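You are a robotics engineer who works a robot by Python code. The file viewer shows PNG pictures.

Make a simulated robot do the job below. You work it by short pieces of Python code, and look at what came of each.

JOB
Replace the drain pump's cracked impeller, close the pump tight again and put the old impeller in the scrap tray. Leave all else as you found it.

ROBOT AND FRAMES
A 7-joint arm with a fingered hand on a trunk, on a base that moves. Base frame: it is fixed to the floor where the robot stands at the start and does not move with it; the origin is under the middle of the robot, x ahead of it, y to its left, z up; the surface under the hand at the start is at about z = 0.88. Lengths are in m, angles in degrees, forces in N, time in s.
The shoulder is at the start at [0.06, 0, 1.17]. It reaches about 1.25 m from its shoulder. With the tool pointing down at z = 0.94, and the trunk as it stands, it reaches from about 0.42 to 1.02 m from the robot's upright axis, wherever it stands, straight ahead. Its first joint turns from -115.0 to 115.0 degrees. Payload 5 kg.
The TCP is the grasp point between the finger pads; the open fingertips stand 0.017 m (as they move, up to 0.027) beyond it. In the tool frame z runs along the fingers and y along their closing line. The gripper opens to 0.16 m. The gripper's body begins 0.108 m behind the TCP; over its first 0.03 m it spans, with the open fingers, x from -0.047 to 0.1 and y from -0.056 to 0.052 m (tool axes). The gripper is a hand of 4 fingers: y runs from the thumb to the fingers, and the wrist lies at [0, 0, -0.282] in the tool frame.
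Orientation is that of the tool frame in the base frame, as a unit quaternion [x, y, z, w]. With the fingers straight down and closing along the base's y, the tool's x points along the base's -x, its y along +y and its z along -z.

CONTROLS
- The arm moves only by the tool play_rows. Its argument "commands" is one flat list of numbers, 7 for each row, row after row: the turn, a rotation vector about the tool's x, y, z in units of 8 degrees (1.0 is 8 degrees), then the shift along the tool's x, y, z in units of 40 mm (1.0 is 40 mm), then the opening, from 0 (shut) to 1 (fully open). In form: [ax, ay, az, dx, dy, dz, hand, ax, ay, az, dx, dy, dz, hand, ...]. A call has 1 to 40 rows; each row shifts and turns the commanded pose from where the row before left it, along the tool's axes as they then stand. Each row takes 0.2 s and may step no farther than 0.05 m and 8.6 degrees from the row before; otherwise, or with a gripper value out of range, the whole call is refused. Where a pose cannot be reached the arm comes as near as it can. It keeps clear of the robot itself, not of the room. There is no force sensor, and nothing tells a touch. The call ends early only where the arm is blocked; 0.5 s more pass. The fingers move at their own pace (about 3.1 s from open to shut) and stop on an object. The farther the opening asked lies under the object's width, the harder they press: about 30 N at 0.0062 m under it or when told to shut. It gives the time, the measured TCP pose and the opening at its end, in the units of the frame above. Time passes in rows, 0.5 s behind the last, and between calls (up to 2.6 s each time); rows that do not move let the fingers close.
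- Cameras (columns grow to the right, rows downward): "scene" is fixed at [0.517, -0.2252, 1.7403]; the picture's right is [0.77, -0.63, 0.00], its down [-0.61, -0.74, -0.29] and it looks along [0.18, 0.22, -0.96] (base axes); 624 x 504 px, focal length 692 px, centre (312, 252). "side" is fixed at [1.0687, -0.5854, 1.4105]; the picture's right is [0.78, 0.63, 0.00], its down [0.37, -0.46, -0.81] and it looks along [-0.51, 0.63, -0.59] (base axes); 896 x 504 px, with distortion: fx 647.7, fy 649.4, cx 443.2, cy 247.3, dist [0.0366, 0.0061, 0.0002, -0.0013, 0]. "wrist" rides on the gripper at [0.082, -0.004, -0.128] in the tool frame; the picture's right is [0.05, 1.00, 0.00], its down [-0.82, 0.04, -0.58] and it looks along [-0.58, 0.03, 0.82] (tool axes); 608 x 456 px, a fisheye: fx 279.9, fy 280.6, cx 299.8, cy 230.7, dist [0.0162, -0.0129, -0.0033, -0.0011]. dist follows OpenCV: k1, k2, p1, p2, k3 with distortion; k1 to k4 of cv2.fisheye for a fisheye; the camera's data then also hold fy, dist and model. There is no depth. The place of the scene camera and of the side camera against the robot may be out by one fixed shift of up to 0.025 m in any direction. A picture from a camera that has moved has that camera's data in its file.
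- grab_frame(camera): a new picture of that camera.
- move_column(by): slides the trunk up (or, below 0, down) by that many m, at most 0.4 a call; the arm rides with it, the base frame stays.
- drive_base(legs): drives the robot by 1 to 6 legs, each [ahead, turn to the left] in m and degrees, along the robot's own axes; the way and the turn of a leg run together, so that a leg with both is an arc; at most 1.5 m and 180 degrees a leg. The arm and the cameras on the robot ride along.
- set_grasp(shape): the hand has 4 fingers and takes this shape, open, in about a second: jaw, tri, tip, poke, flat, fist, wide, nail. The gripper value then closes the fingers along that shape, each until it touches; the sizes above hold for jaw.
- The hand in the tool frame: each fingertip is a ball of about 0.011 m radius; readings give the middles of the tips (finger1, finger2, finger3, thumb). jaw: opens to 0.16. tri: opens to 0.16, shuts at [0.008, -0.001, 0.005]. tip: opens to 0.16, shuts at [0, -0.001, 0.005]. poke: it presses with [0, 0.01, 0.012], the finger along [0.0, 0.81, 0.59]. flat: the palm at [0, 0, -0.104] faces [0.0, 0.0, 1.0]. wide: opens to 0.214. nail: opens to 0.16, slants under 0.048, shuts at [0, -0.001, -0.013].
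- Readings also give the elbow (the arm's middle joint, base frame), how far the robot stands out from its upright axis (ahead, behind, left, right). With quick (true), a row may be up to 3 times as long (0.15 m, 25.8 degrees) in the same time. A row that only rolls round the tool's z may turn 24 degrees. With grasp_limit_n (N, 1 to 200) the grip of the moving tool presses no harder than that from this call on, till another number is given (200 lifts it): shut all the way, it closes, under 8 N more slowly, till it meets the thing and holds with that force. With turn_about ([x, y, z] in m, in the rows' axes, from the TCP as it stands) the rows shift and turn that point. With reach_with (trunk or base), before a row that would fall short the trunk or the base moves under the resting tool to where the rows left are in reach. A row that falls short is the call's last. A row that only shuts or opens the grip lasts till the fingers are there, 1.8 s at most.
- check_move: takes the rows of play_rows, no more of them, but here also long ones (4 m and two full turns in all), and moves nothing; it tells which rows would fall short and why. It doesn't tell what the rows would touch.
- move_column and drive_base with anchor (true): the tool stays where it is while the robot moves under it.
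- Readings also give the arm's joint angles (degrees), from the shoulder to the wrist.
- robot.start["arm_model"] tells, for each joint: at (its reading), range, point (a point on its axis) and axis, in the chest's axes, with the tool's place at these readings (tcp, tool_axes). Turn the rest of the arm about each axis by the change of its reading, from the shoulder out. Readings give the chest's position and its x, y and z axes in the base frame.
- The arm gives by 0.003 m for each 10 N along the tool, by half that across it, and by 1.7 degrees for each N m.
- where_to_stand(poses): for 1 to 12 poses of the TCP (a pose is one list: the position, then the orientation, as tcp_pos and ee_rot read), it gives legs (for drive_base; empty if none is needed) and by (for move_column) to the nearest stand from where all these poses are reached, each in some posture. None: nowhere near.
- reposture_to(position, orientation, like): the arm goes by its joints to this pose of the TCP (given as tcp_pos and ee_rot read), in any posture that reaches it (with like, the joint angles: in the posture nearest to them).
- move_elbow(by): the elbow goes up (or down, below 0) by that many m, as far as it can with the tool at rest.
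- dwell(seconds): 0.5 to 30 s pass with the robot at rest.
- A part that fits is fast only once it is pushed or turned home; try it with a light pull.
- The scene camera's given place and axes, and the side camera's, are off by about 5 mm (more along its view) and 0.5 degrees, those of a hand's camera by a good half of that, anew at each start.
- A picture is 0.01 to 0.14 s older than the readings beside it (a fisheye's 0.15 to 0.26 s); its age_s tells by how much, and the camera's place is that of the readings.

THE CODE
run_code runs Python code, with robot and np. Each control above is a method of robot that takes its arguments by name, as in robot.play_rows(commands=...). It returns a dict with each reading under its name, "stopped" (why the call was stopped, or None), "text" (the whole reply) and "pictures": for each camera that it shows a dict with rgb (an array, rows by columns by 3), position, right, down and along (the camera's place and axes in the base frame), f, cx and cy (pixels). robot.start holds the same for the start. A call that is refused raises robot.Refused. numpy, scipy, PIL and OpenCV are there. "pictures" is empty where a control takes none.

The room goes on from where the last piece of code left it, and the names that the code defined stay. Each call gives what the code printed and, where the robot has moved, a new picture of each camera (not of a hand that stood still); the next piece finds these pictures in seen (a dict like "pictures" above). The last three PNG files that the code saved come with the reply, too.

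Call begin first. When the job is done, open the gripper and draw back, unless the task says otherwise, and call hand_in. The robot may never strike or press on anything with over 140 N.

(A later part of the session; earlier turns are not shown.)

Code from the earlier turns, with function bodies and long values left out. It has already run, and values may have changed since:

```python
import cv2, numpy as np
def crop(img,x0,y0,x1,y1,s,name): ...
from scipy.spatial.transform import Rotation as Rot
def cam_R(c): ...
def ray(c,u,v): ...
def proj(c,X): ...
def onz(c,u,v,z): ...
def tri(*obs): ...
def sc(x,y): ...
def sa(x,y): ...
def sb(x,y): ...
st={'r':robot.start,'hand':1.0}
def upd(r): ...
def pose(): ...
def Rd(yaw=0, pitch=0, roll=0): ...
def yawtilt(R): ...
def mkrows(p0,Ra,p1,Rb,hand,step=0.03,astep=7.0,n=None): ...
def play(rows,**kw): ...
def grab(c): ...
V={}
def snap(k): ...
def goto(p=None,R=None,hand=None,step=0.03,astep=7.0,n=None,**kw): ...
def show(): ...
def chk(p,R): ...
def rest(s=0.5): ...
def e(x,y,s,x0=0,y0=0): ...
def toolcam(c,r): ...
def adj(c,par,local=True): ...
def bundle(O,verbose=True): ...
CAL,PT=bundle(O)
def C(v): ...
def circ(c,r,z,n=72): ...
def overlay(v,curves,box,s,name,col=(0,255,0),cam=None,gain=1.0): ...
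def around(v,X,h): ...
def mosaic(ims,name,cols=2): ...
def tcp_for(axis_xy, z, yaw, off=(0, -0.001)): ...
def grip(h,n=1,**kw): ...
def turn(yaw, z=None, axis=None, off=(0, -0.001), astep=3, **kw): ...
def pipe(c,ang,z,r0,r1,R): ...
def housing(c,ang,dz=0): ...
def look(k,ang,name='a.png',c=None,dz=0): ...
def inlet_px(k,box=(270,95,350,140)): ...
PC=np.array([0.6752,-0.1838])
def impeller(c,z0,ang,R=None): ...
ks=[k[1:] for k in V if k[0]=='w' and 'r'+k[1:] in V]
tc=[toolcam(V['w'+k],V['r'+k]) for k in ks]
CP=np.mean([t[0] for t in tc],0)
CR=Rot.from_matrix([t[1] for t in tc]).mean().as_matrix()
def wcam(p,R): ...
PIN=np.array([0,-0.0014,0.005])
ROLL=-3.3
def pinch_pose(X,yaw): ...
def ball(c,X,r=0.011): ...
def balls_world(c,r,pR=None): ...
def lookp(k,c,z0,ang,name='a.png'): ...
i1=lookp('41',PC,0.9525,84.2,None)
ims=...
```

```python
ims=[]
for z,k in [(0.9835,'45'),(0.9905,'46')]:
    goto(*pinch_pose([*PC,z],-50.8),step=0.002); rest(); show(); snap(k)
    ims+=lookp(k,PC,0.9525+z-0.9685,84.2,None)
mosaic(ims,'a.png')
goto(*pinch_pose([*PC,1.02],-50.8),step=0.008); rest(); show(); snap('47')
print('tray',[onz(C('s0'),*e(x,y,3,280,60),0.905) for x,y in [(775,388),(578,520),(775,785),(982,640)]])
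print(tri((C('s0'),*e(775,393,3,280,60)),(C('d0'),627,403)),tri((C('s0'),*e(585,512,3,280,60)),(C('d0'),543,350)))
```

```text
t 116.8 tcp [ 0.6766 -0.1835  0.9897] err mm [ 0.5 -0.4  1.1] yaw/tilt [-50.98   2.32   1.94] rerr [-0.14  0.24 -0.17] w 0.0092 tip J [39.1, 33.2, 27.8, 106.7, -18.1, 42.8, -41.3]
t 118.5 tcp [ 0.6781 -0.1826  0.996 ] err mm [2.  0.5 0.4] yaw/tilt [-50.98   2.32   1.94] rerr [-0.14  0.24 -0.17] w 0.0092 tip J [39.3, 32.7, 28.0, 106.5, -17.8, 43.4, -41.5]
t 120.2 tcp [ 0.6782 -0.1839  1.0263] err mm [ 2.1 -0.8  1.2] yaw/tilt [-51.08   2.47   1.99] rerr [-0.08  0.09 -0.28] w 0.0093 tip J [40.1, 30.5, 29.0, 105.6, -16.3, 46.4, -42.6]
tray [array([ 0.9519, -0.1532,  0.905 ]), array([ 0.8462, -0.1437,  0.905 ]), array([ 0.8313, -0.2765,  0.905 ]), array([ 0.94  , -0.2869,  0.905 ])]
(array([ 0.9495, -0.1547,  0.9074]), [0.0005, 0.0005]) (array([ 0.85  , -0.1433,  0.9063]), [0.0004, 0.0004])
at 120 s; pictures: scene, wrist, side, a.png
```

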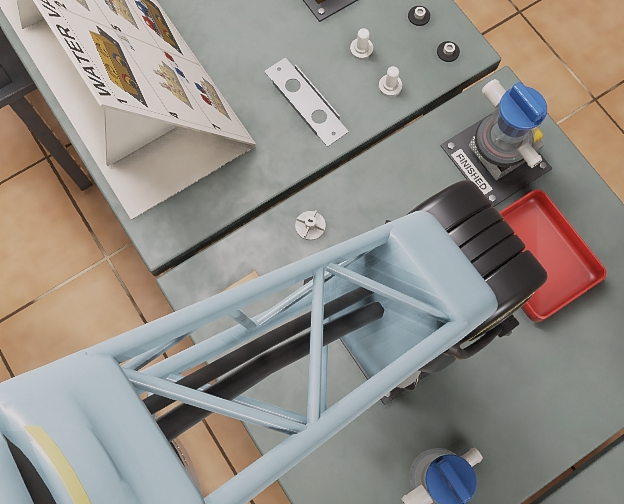

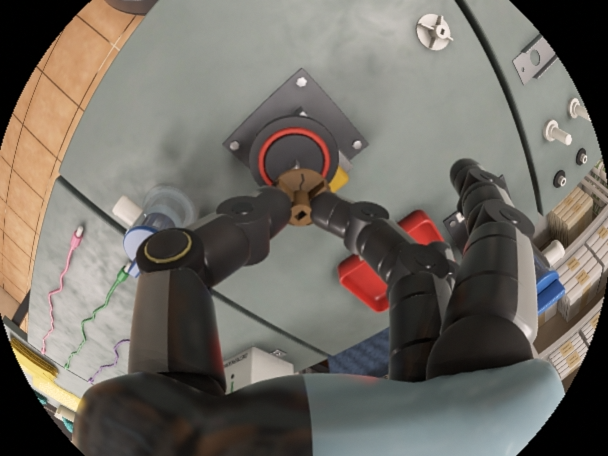

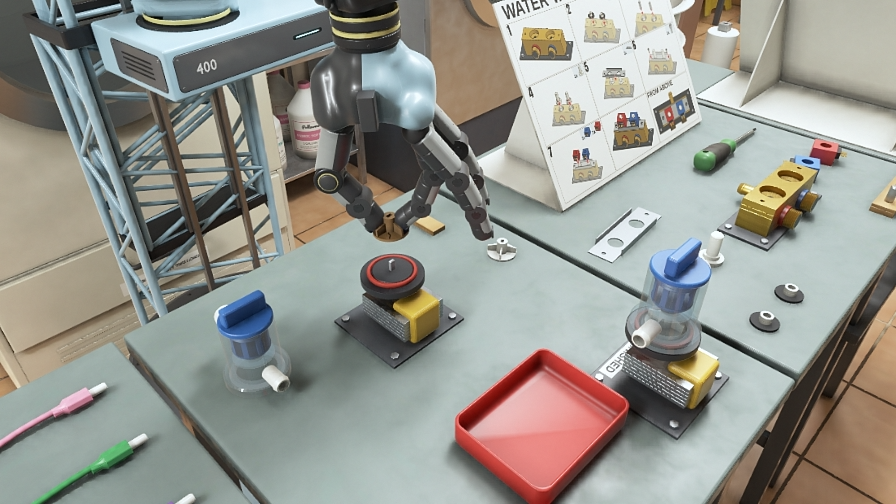

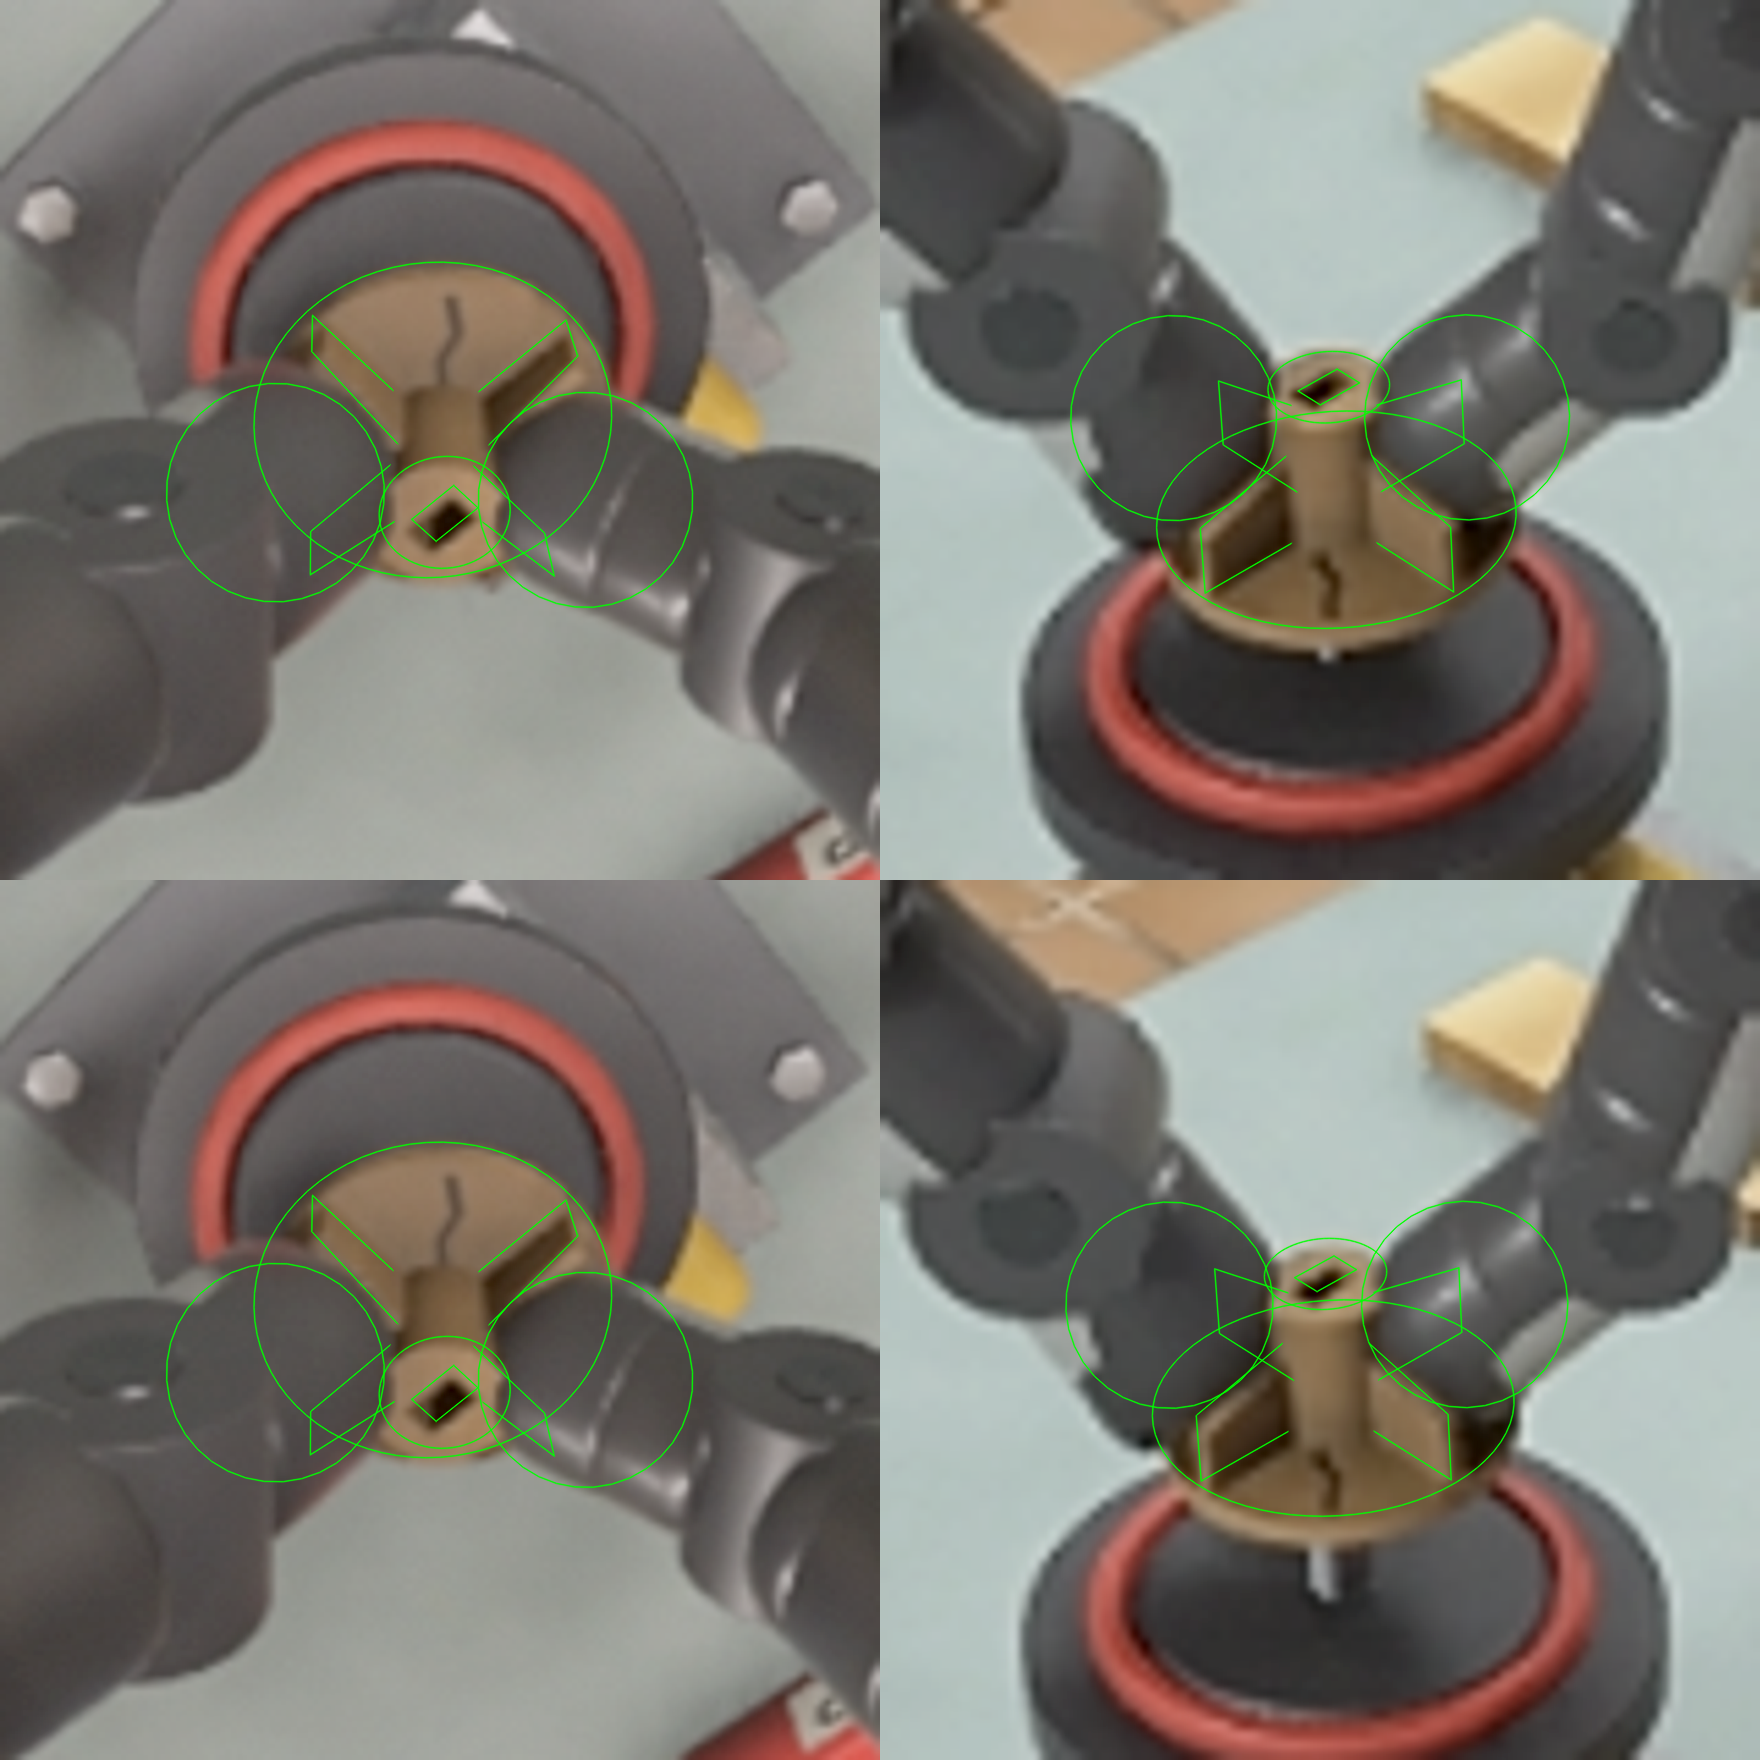

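```python
goto(*pinch_pose([0.72,-0.19,1.035],-120),step=0.02,astep=8)
goto(*pinch_pose([0.78,-0.215,1.03],-186),step=0.02,astep=8); show()
goto(*pinch_pose([0.89,-0.228,1.0],-186),step=0.02); show()
goto(*pinch_pose([0.89,-0.228,0.925],-186),step=0.012); rest(); show(); snap('48'); print(st['r']['fingertips'])
```

```text
t 124.8 tcp [ 0.7816 -0.2161  1.0357] err mm [1.7 0.  0.6] yaw/tilt [174.14  -0.17  -3.32] rerr [-0.04 -0.17  0.15] w 0.0093 tip J [11.4, 38.2, -6.3, 85.5, 0.8, 55.6, 79.2]
t 126.4 tcp [ 0.8906 -0.23    1.0077] err mm [ 0.7 -0.9  2.6] yaw/tilt [173.93  -0.63  -3.18] rerr [ 0.1   0.28 -0.09] w 0.0091 tip J [11.2, 52.9, -6.4, 61.5, 1.9, 65.6, 80.2]
t 128.6 tcp [ 0.8907 -0.229   0.9297] err mm [ 0.8  0.1 -0.4] yaw/tilt [174.04  -0.52  -3.3 ] rerr [-0.02  0.17  0.03] w 0.0091 tip J [11.1, 56.9, -6.5, 63.7, 2.5, 59.2, 80.2]
[[0.031, 0.0946, 0.004], [-0.0003, 0.0143, 0.0067], [-0.0295, 0.095, 0.0049], [-0.0001, -0.0182, 0.004]]
at 129 s; pictures: scene, wrist, side
```

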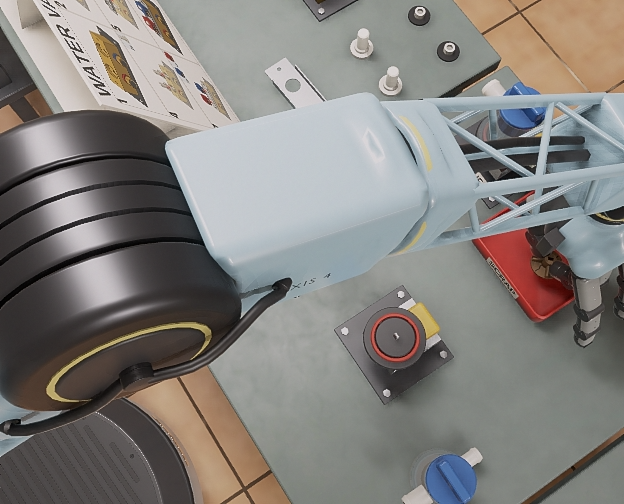

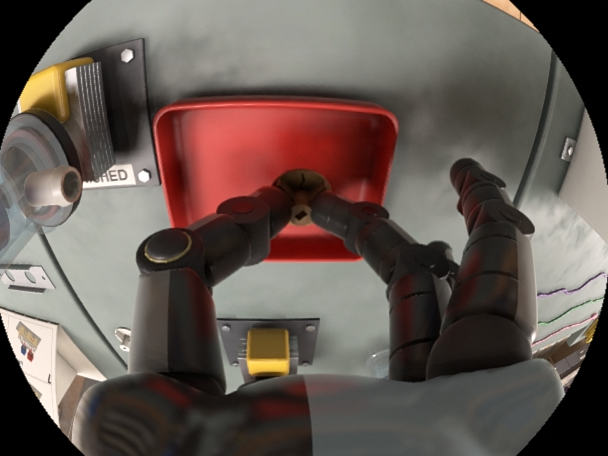

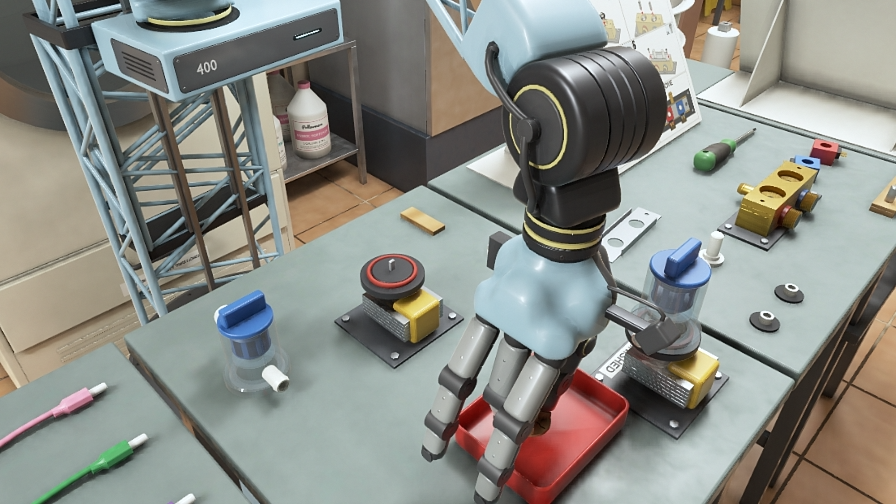

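```python
for z in [0.905,0.901,0.8985]:
    goto(*pinch_pose([0.89,-0.228,z],-186),step=0.005); show()
rest(); show(); snap('49')
grip(0.2,1); rest(); snap('50')
goto(*pinch_pose([0.89,-0.228,0.93],-186),step=0.008)
goto(*pinch_pose([0.88,-0.228,1.02],-186),step=0.02); rest(); show(); snap('51')
mosaic([overlay('w'+k,[],(200,100,400,300),3,None,gain=1.5) for k in ['49','50','51']],'a.png',3)
```

```text
t 130.1 tcp [ 0.8907 -0.2309  0.9105] err mm [ 0.8 -1.8  0.4] yaw/tilt [174.04  -0.52  -3.3 ] rerr [-0.02  0.17  0.03] w 0.0091 tip J [11.7, 58.1, -5.3, 63.9, 1.4, 57.8, 80.8]
t 130.6 tcp [ 0.8912 -0.2301  0.907 ] err mm [ 1.3 -1.   0.9] yaw/tilt [174.04  -0.52  -3.3 ] rerr [-0.02  0.17  0.03] w 0.0091 tip J [11.7, 58.4, -5.3, 63.8, 1.4, 57.5, 80.8]
t 130.9 tcp [ 0.8912 -0.23    0.9068] err mm [ 1.3 -0.9  3.2] yaw/tilt [174.04  -0.52  -3.3 ] rerr [-0.02  0.17  0.03] w 0.0092 tip J [11.7, 58.4, -5.3, 63.8, 1.4, 57.5, 80.8]
t 131.4 tcp [ 0.8913 -0.23    0.9068] err mm [ 1.4 -0.9  3.2] yaw/tilt [174.04  -0.51  -3.19] rerr [0.09 0.17 0.03] w 0.0092 tip J [11.8, 58.4, -5.2, 63.7, 1.5, 57.6, 80.7]
t 133.5 tcp [ 0.891  -0.2313  0.9028] err mm [ 1.1 -2.2 -0.8] yaw/tilt [174.04  -0.52  -3.3 ] rerr [-0.02  0.17  0.03] w 0.029 tip J [11.8, 58.5, -5.3, 63.9, 1.4, 57.3, 80.8]
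[[0.0302, 0.1223, -0.0121], [0.0001, 0.0227, 0.0062], [-0.0303, 0.1193, -0.0106], [-0.0011, -0.0252, 0.0026]]
t 137.3 tcp [ 0.8801 -0.2313  1.0237] err mm [ 0.2 -2.2 -1.4] yaw/tilt [174.04  -0.52  -3.3 ] rerr [-0.02  0.17  0.03] w 0.0328 tip J [11.5, 50.6, -6.2, 63.7, 1.6, 65.4, 80.0]
at 137 s; pictures: scene, wrist, side, a.png
```

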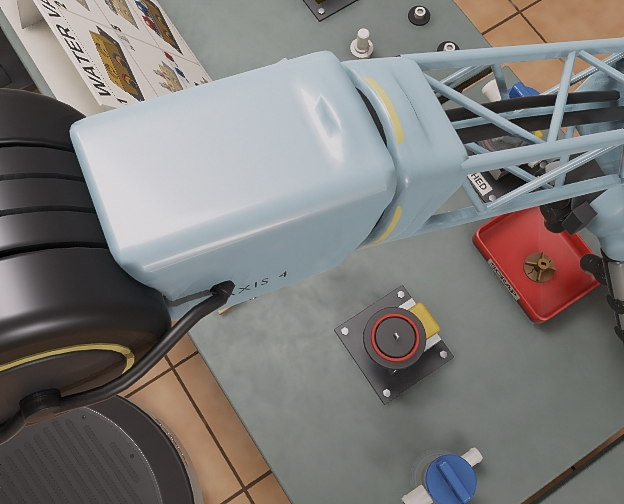

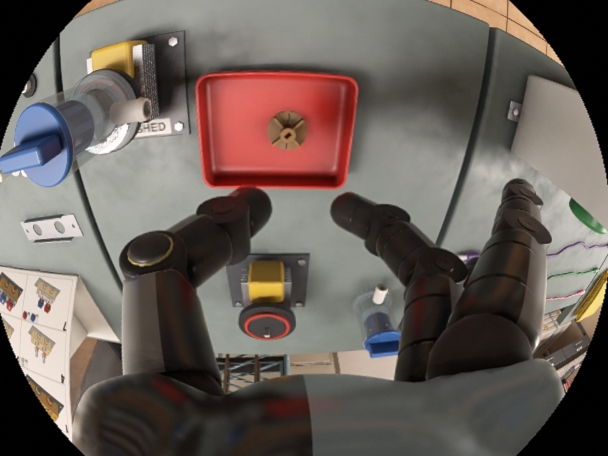

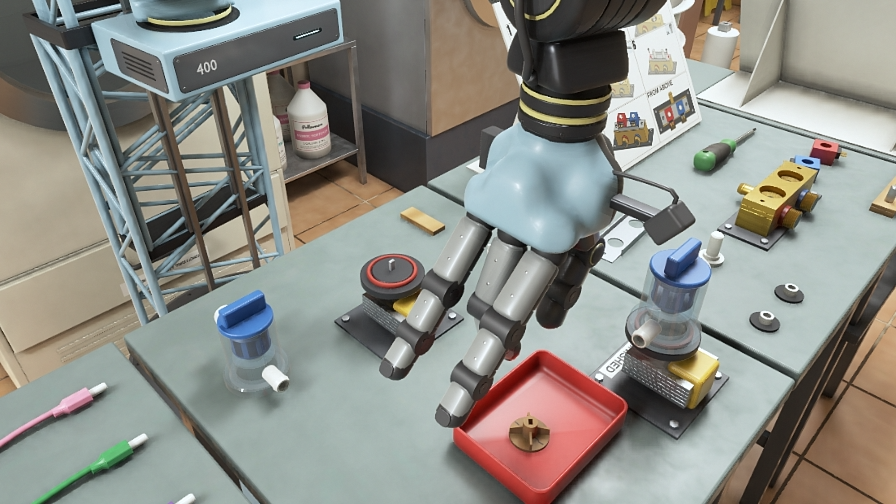

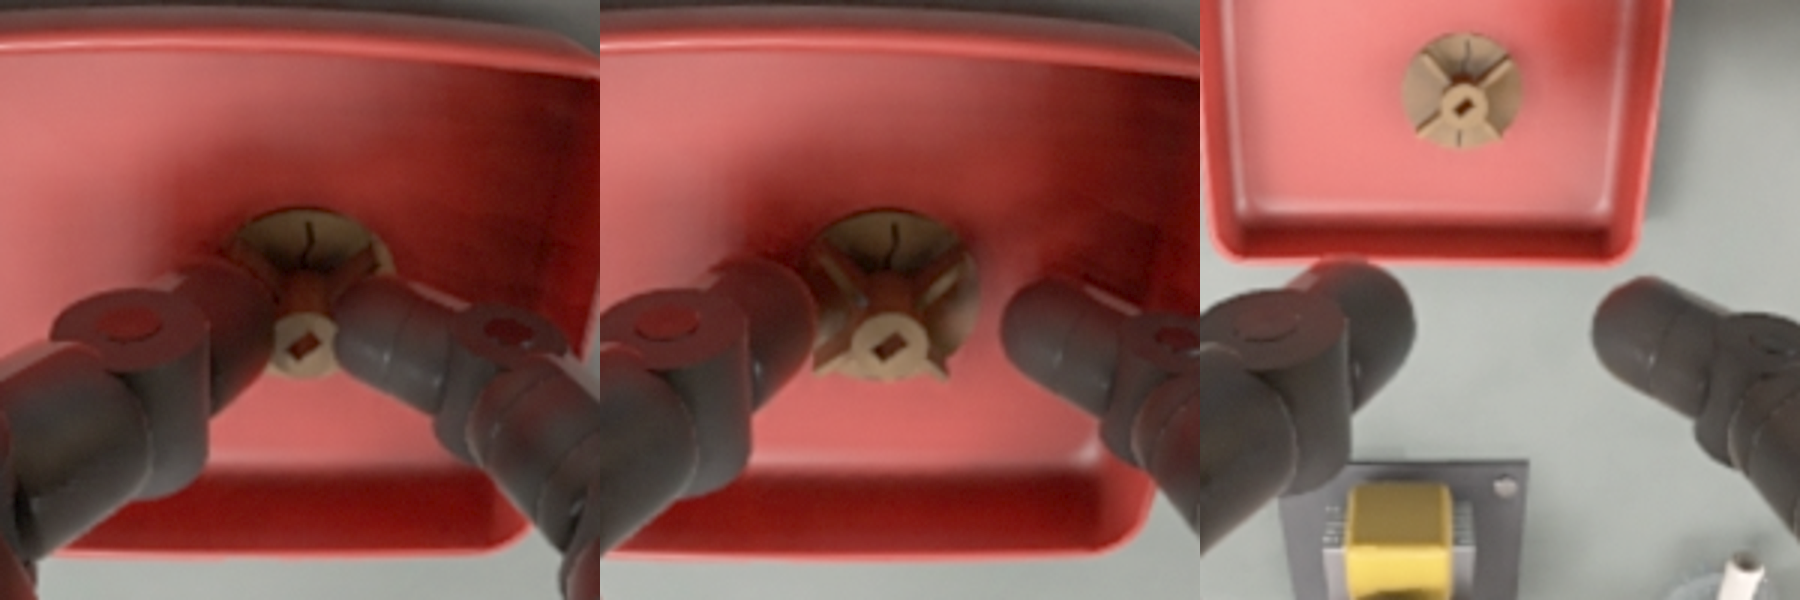

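```python
goto(*pinch_pose([0.78,-0.20,1.05],-186),step=0.025); 
goto(*pinch_pose([0.70,-0.185,1.04],-96),step=0.02,astep=8)
goto(*pinch_pose([*PC,0.995],-95.8),step=0.015); rest(); show(); snap('52')
NP=np.array([0.6998,-0.0007])
cur=impeller(NP,0.8795,120)
ims=[overlay(v,cur,around(v,[*NP,0.89],h),300/h,None) for v,h in [('s0',22),('d0',22),('w39',28),('w40',28),('w37',25)]]
ims.append(overlay('w52',[],around('w52',[*PC,0.96],30),10,None,gain=1.4))
mosaic(ims,'a.png',3)
```

```text
t 143.2 tcp [ 0.678  -0.1859  1.0022] err mm [ 1.7 -2.   2.1] yaw/tilt [-95.67   3.22  -0.48] rerr [-0.16  0.06  0.12] w 0.0328 tip J [29.6, 29.9, 16.1, 107.2, -11.3, 41.2, -1.6]
at 143 s; pictures: scene, wrist, side, a.png
```

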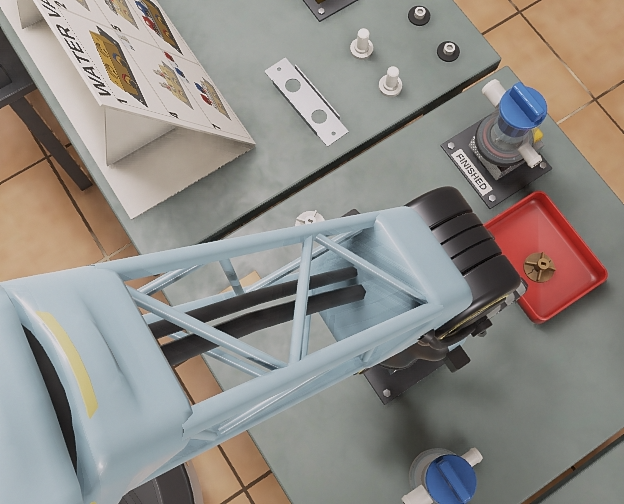

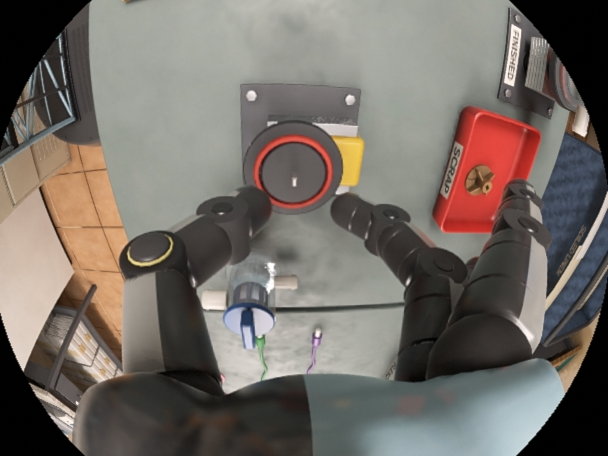

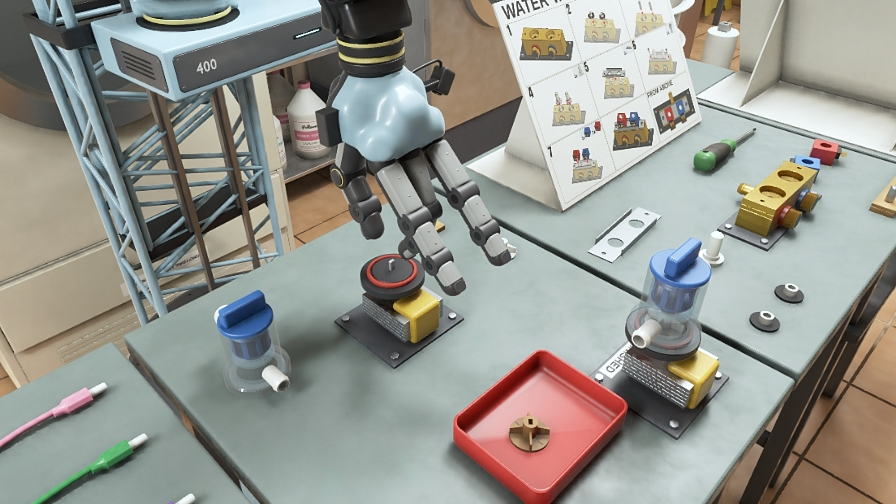

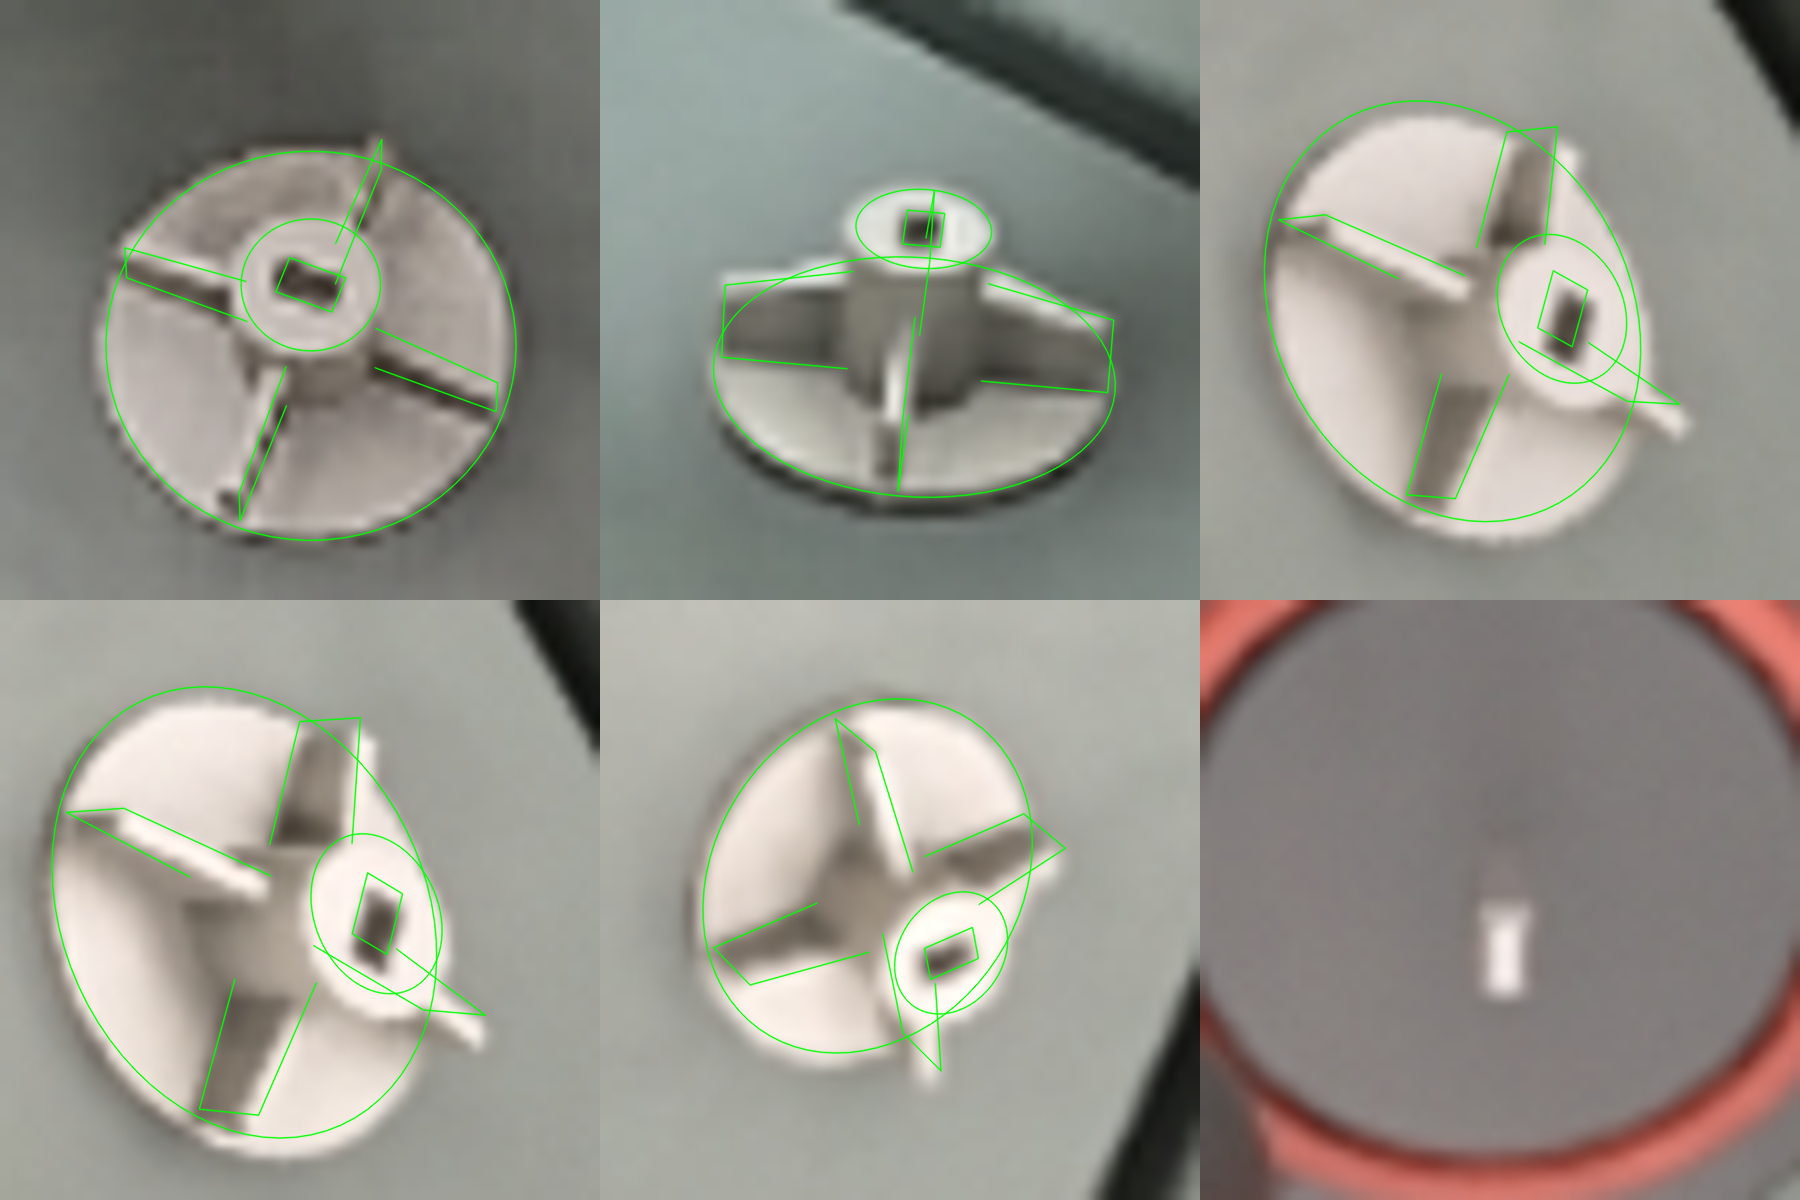

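```python
NP=np.array([0.6996,-0.0009]); YN=-195
goto(*pinch_pose([0.69,-0.15,1.04],-100),step=0.02)
goto(*pinch_pose([0.70,-0.06,1.04],YN),step=0.02,astep=8); show()
goto(*pinch_pose([*NP,1.0],YN),step=0.02)
goto(*pinch_pose([*NP,0.93],YN),step=0.015); rest(); show(); snap('53')
grip(0.17,1)
goto(*pinch_pose([*NP,0.903],YN),step=0.008); rest(); show(); snap('54')
lookp('54',NP,0.8795,120);
```

```text
t 146.9 tcp [ 0.7019 -0.0641  1.0472] err mm [ 2.2 -3.   2.1] yaw/tilt [164.72  -1.11  -3.09] rerr [ 0.09  0.24 -0.3 ] w 0.0328 tip J [-0.9, 27.6, -6.7, 102.8, 0.0, 50.5, 100.3]
t 150.1 tcp [ 0.7005 -0.0041  0.9355] err mm [ 1.2 -2.1  0.4] yaw/tilt [164.83  -1.09  -2.97] rerr [ 0.21  0.23 -0.18] w 0.0328 tip J [-5.1, 35.7, -5.4, 106.1, 0.2, 39.4, 105.6]
t 151.0 tcp [ 0.7005 -0.0041  0.9355] err mm [ 1.2 -2.1  0.4] yaw/tilt [164.83  -1.09  -2.97] rerr [ 0.21  0.23 -0.18] w 0.0254 tip J [-5.1, 35.7, -5.4, 106.1, 0.2, 39.4, 105.6]
[[0.0304, 0.1225, -0.0126], [0.0005, 0.0229, 0.0057], [-0.0301, 0.1171, -0.0091], [-0.0003, -0.0259, 0.004]]
t 152.7 tcp [ 0.6996 -0.0051  0.9071] err mm [ 0.3 -3.1 -1. ] yaw/tilt [164.83  -1.09  -2.97] rerr [ 0.21  0.23 -0.18] w 0.0261 tip J [-5.2, 38.1, -5.4, 106.3, 0.6, 36.8, 105.5]
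at 153 s; pictures: scene, wrist, side, a.png
```

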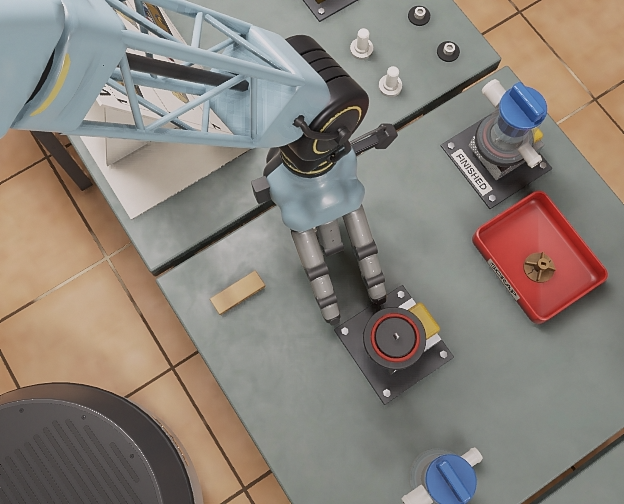

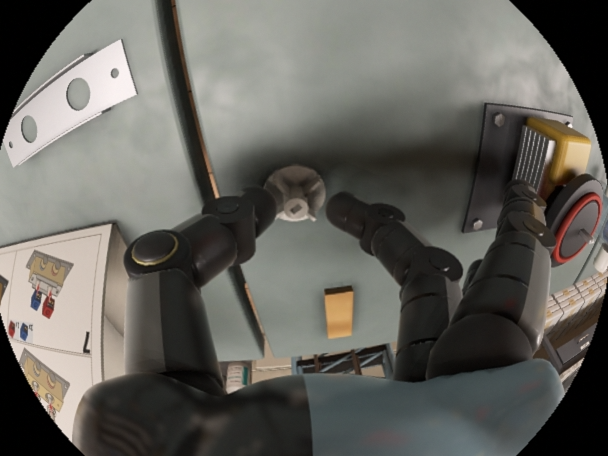

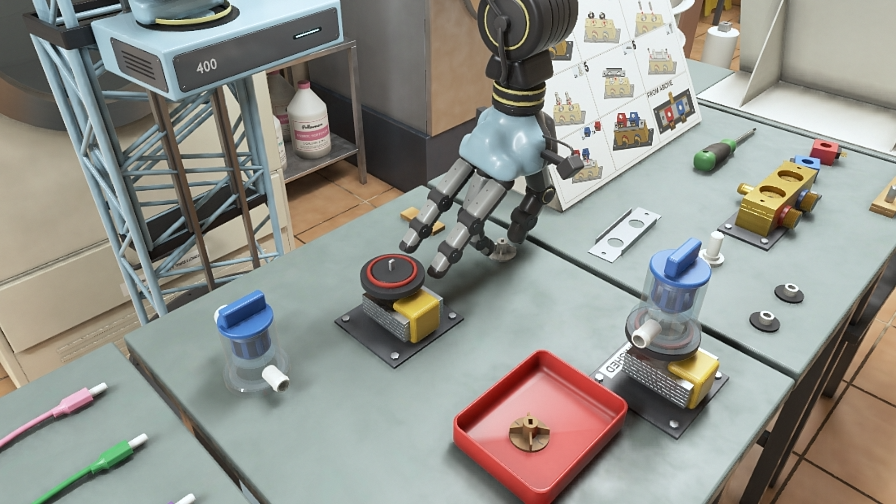

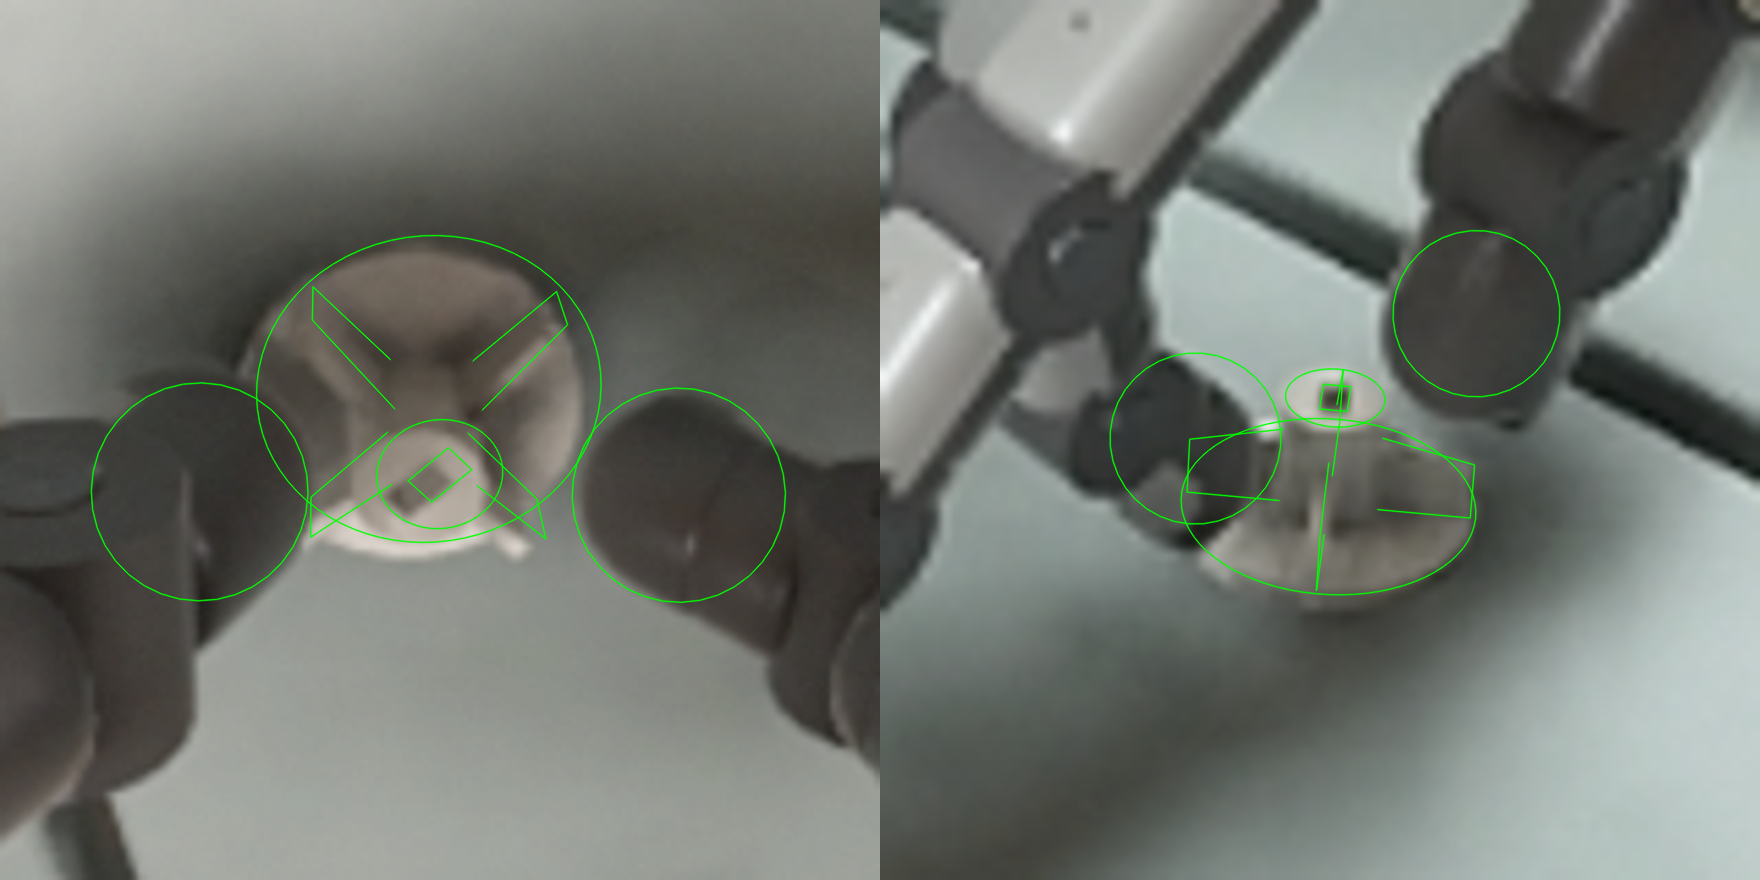

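```python
st['cp']=st['cp']+np.array([0.0004,-0.0022,0.0])
goto(*pinch_pose([*NP,0.903],YN))
goto(*pinch_pose([*NP,0.8962],YN),step=0.003); rest(); show(); snap('55')
i1=lookp('55',NP,0.8795,120,None)
i0=overlay('w41',[],(220,120,380,280),5.5,None,gain=1.4); i2=overlay('w55',[],(220,120,380,280),5.5,None,gain=1.4)
mosaic(i1+[i0,((i0.astype(int)+i2)//2).astype(np.uint8)],'a.png')
```

```text
t 154.7 tcp [ 0.7    -0.0021  0.9026] err mm [ 0.7 -0.1  1.3] yaw/tilt [164.83  -1.09  -2.97] rerr [ 0.21  0.23 -0.18] w 0.0261 tip J [-5.4, 38.6, -5.4, 106.4, 0.7, 36.2, 105.7]
at 155 s; pictures: scene, wrist, side, a.png
```

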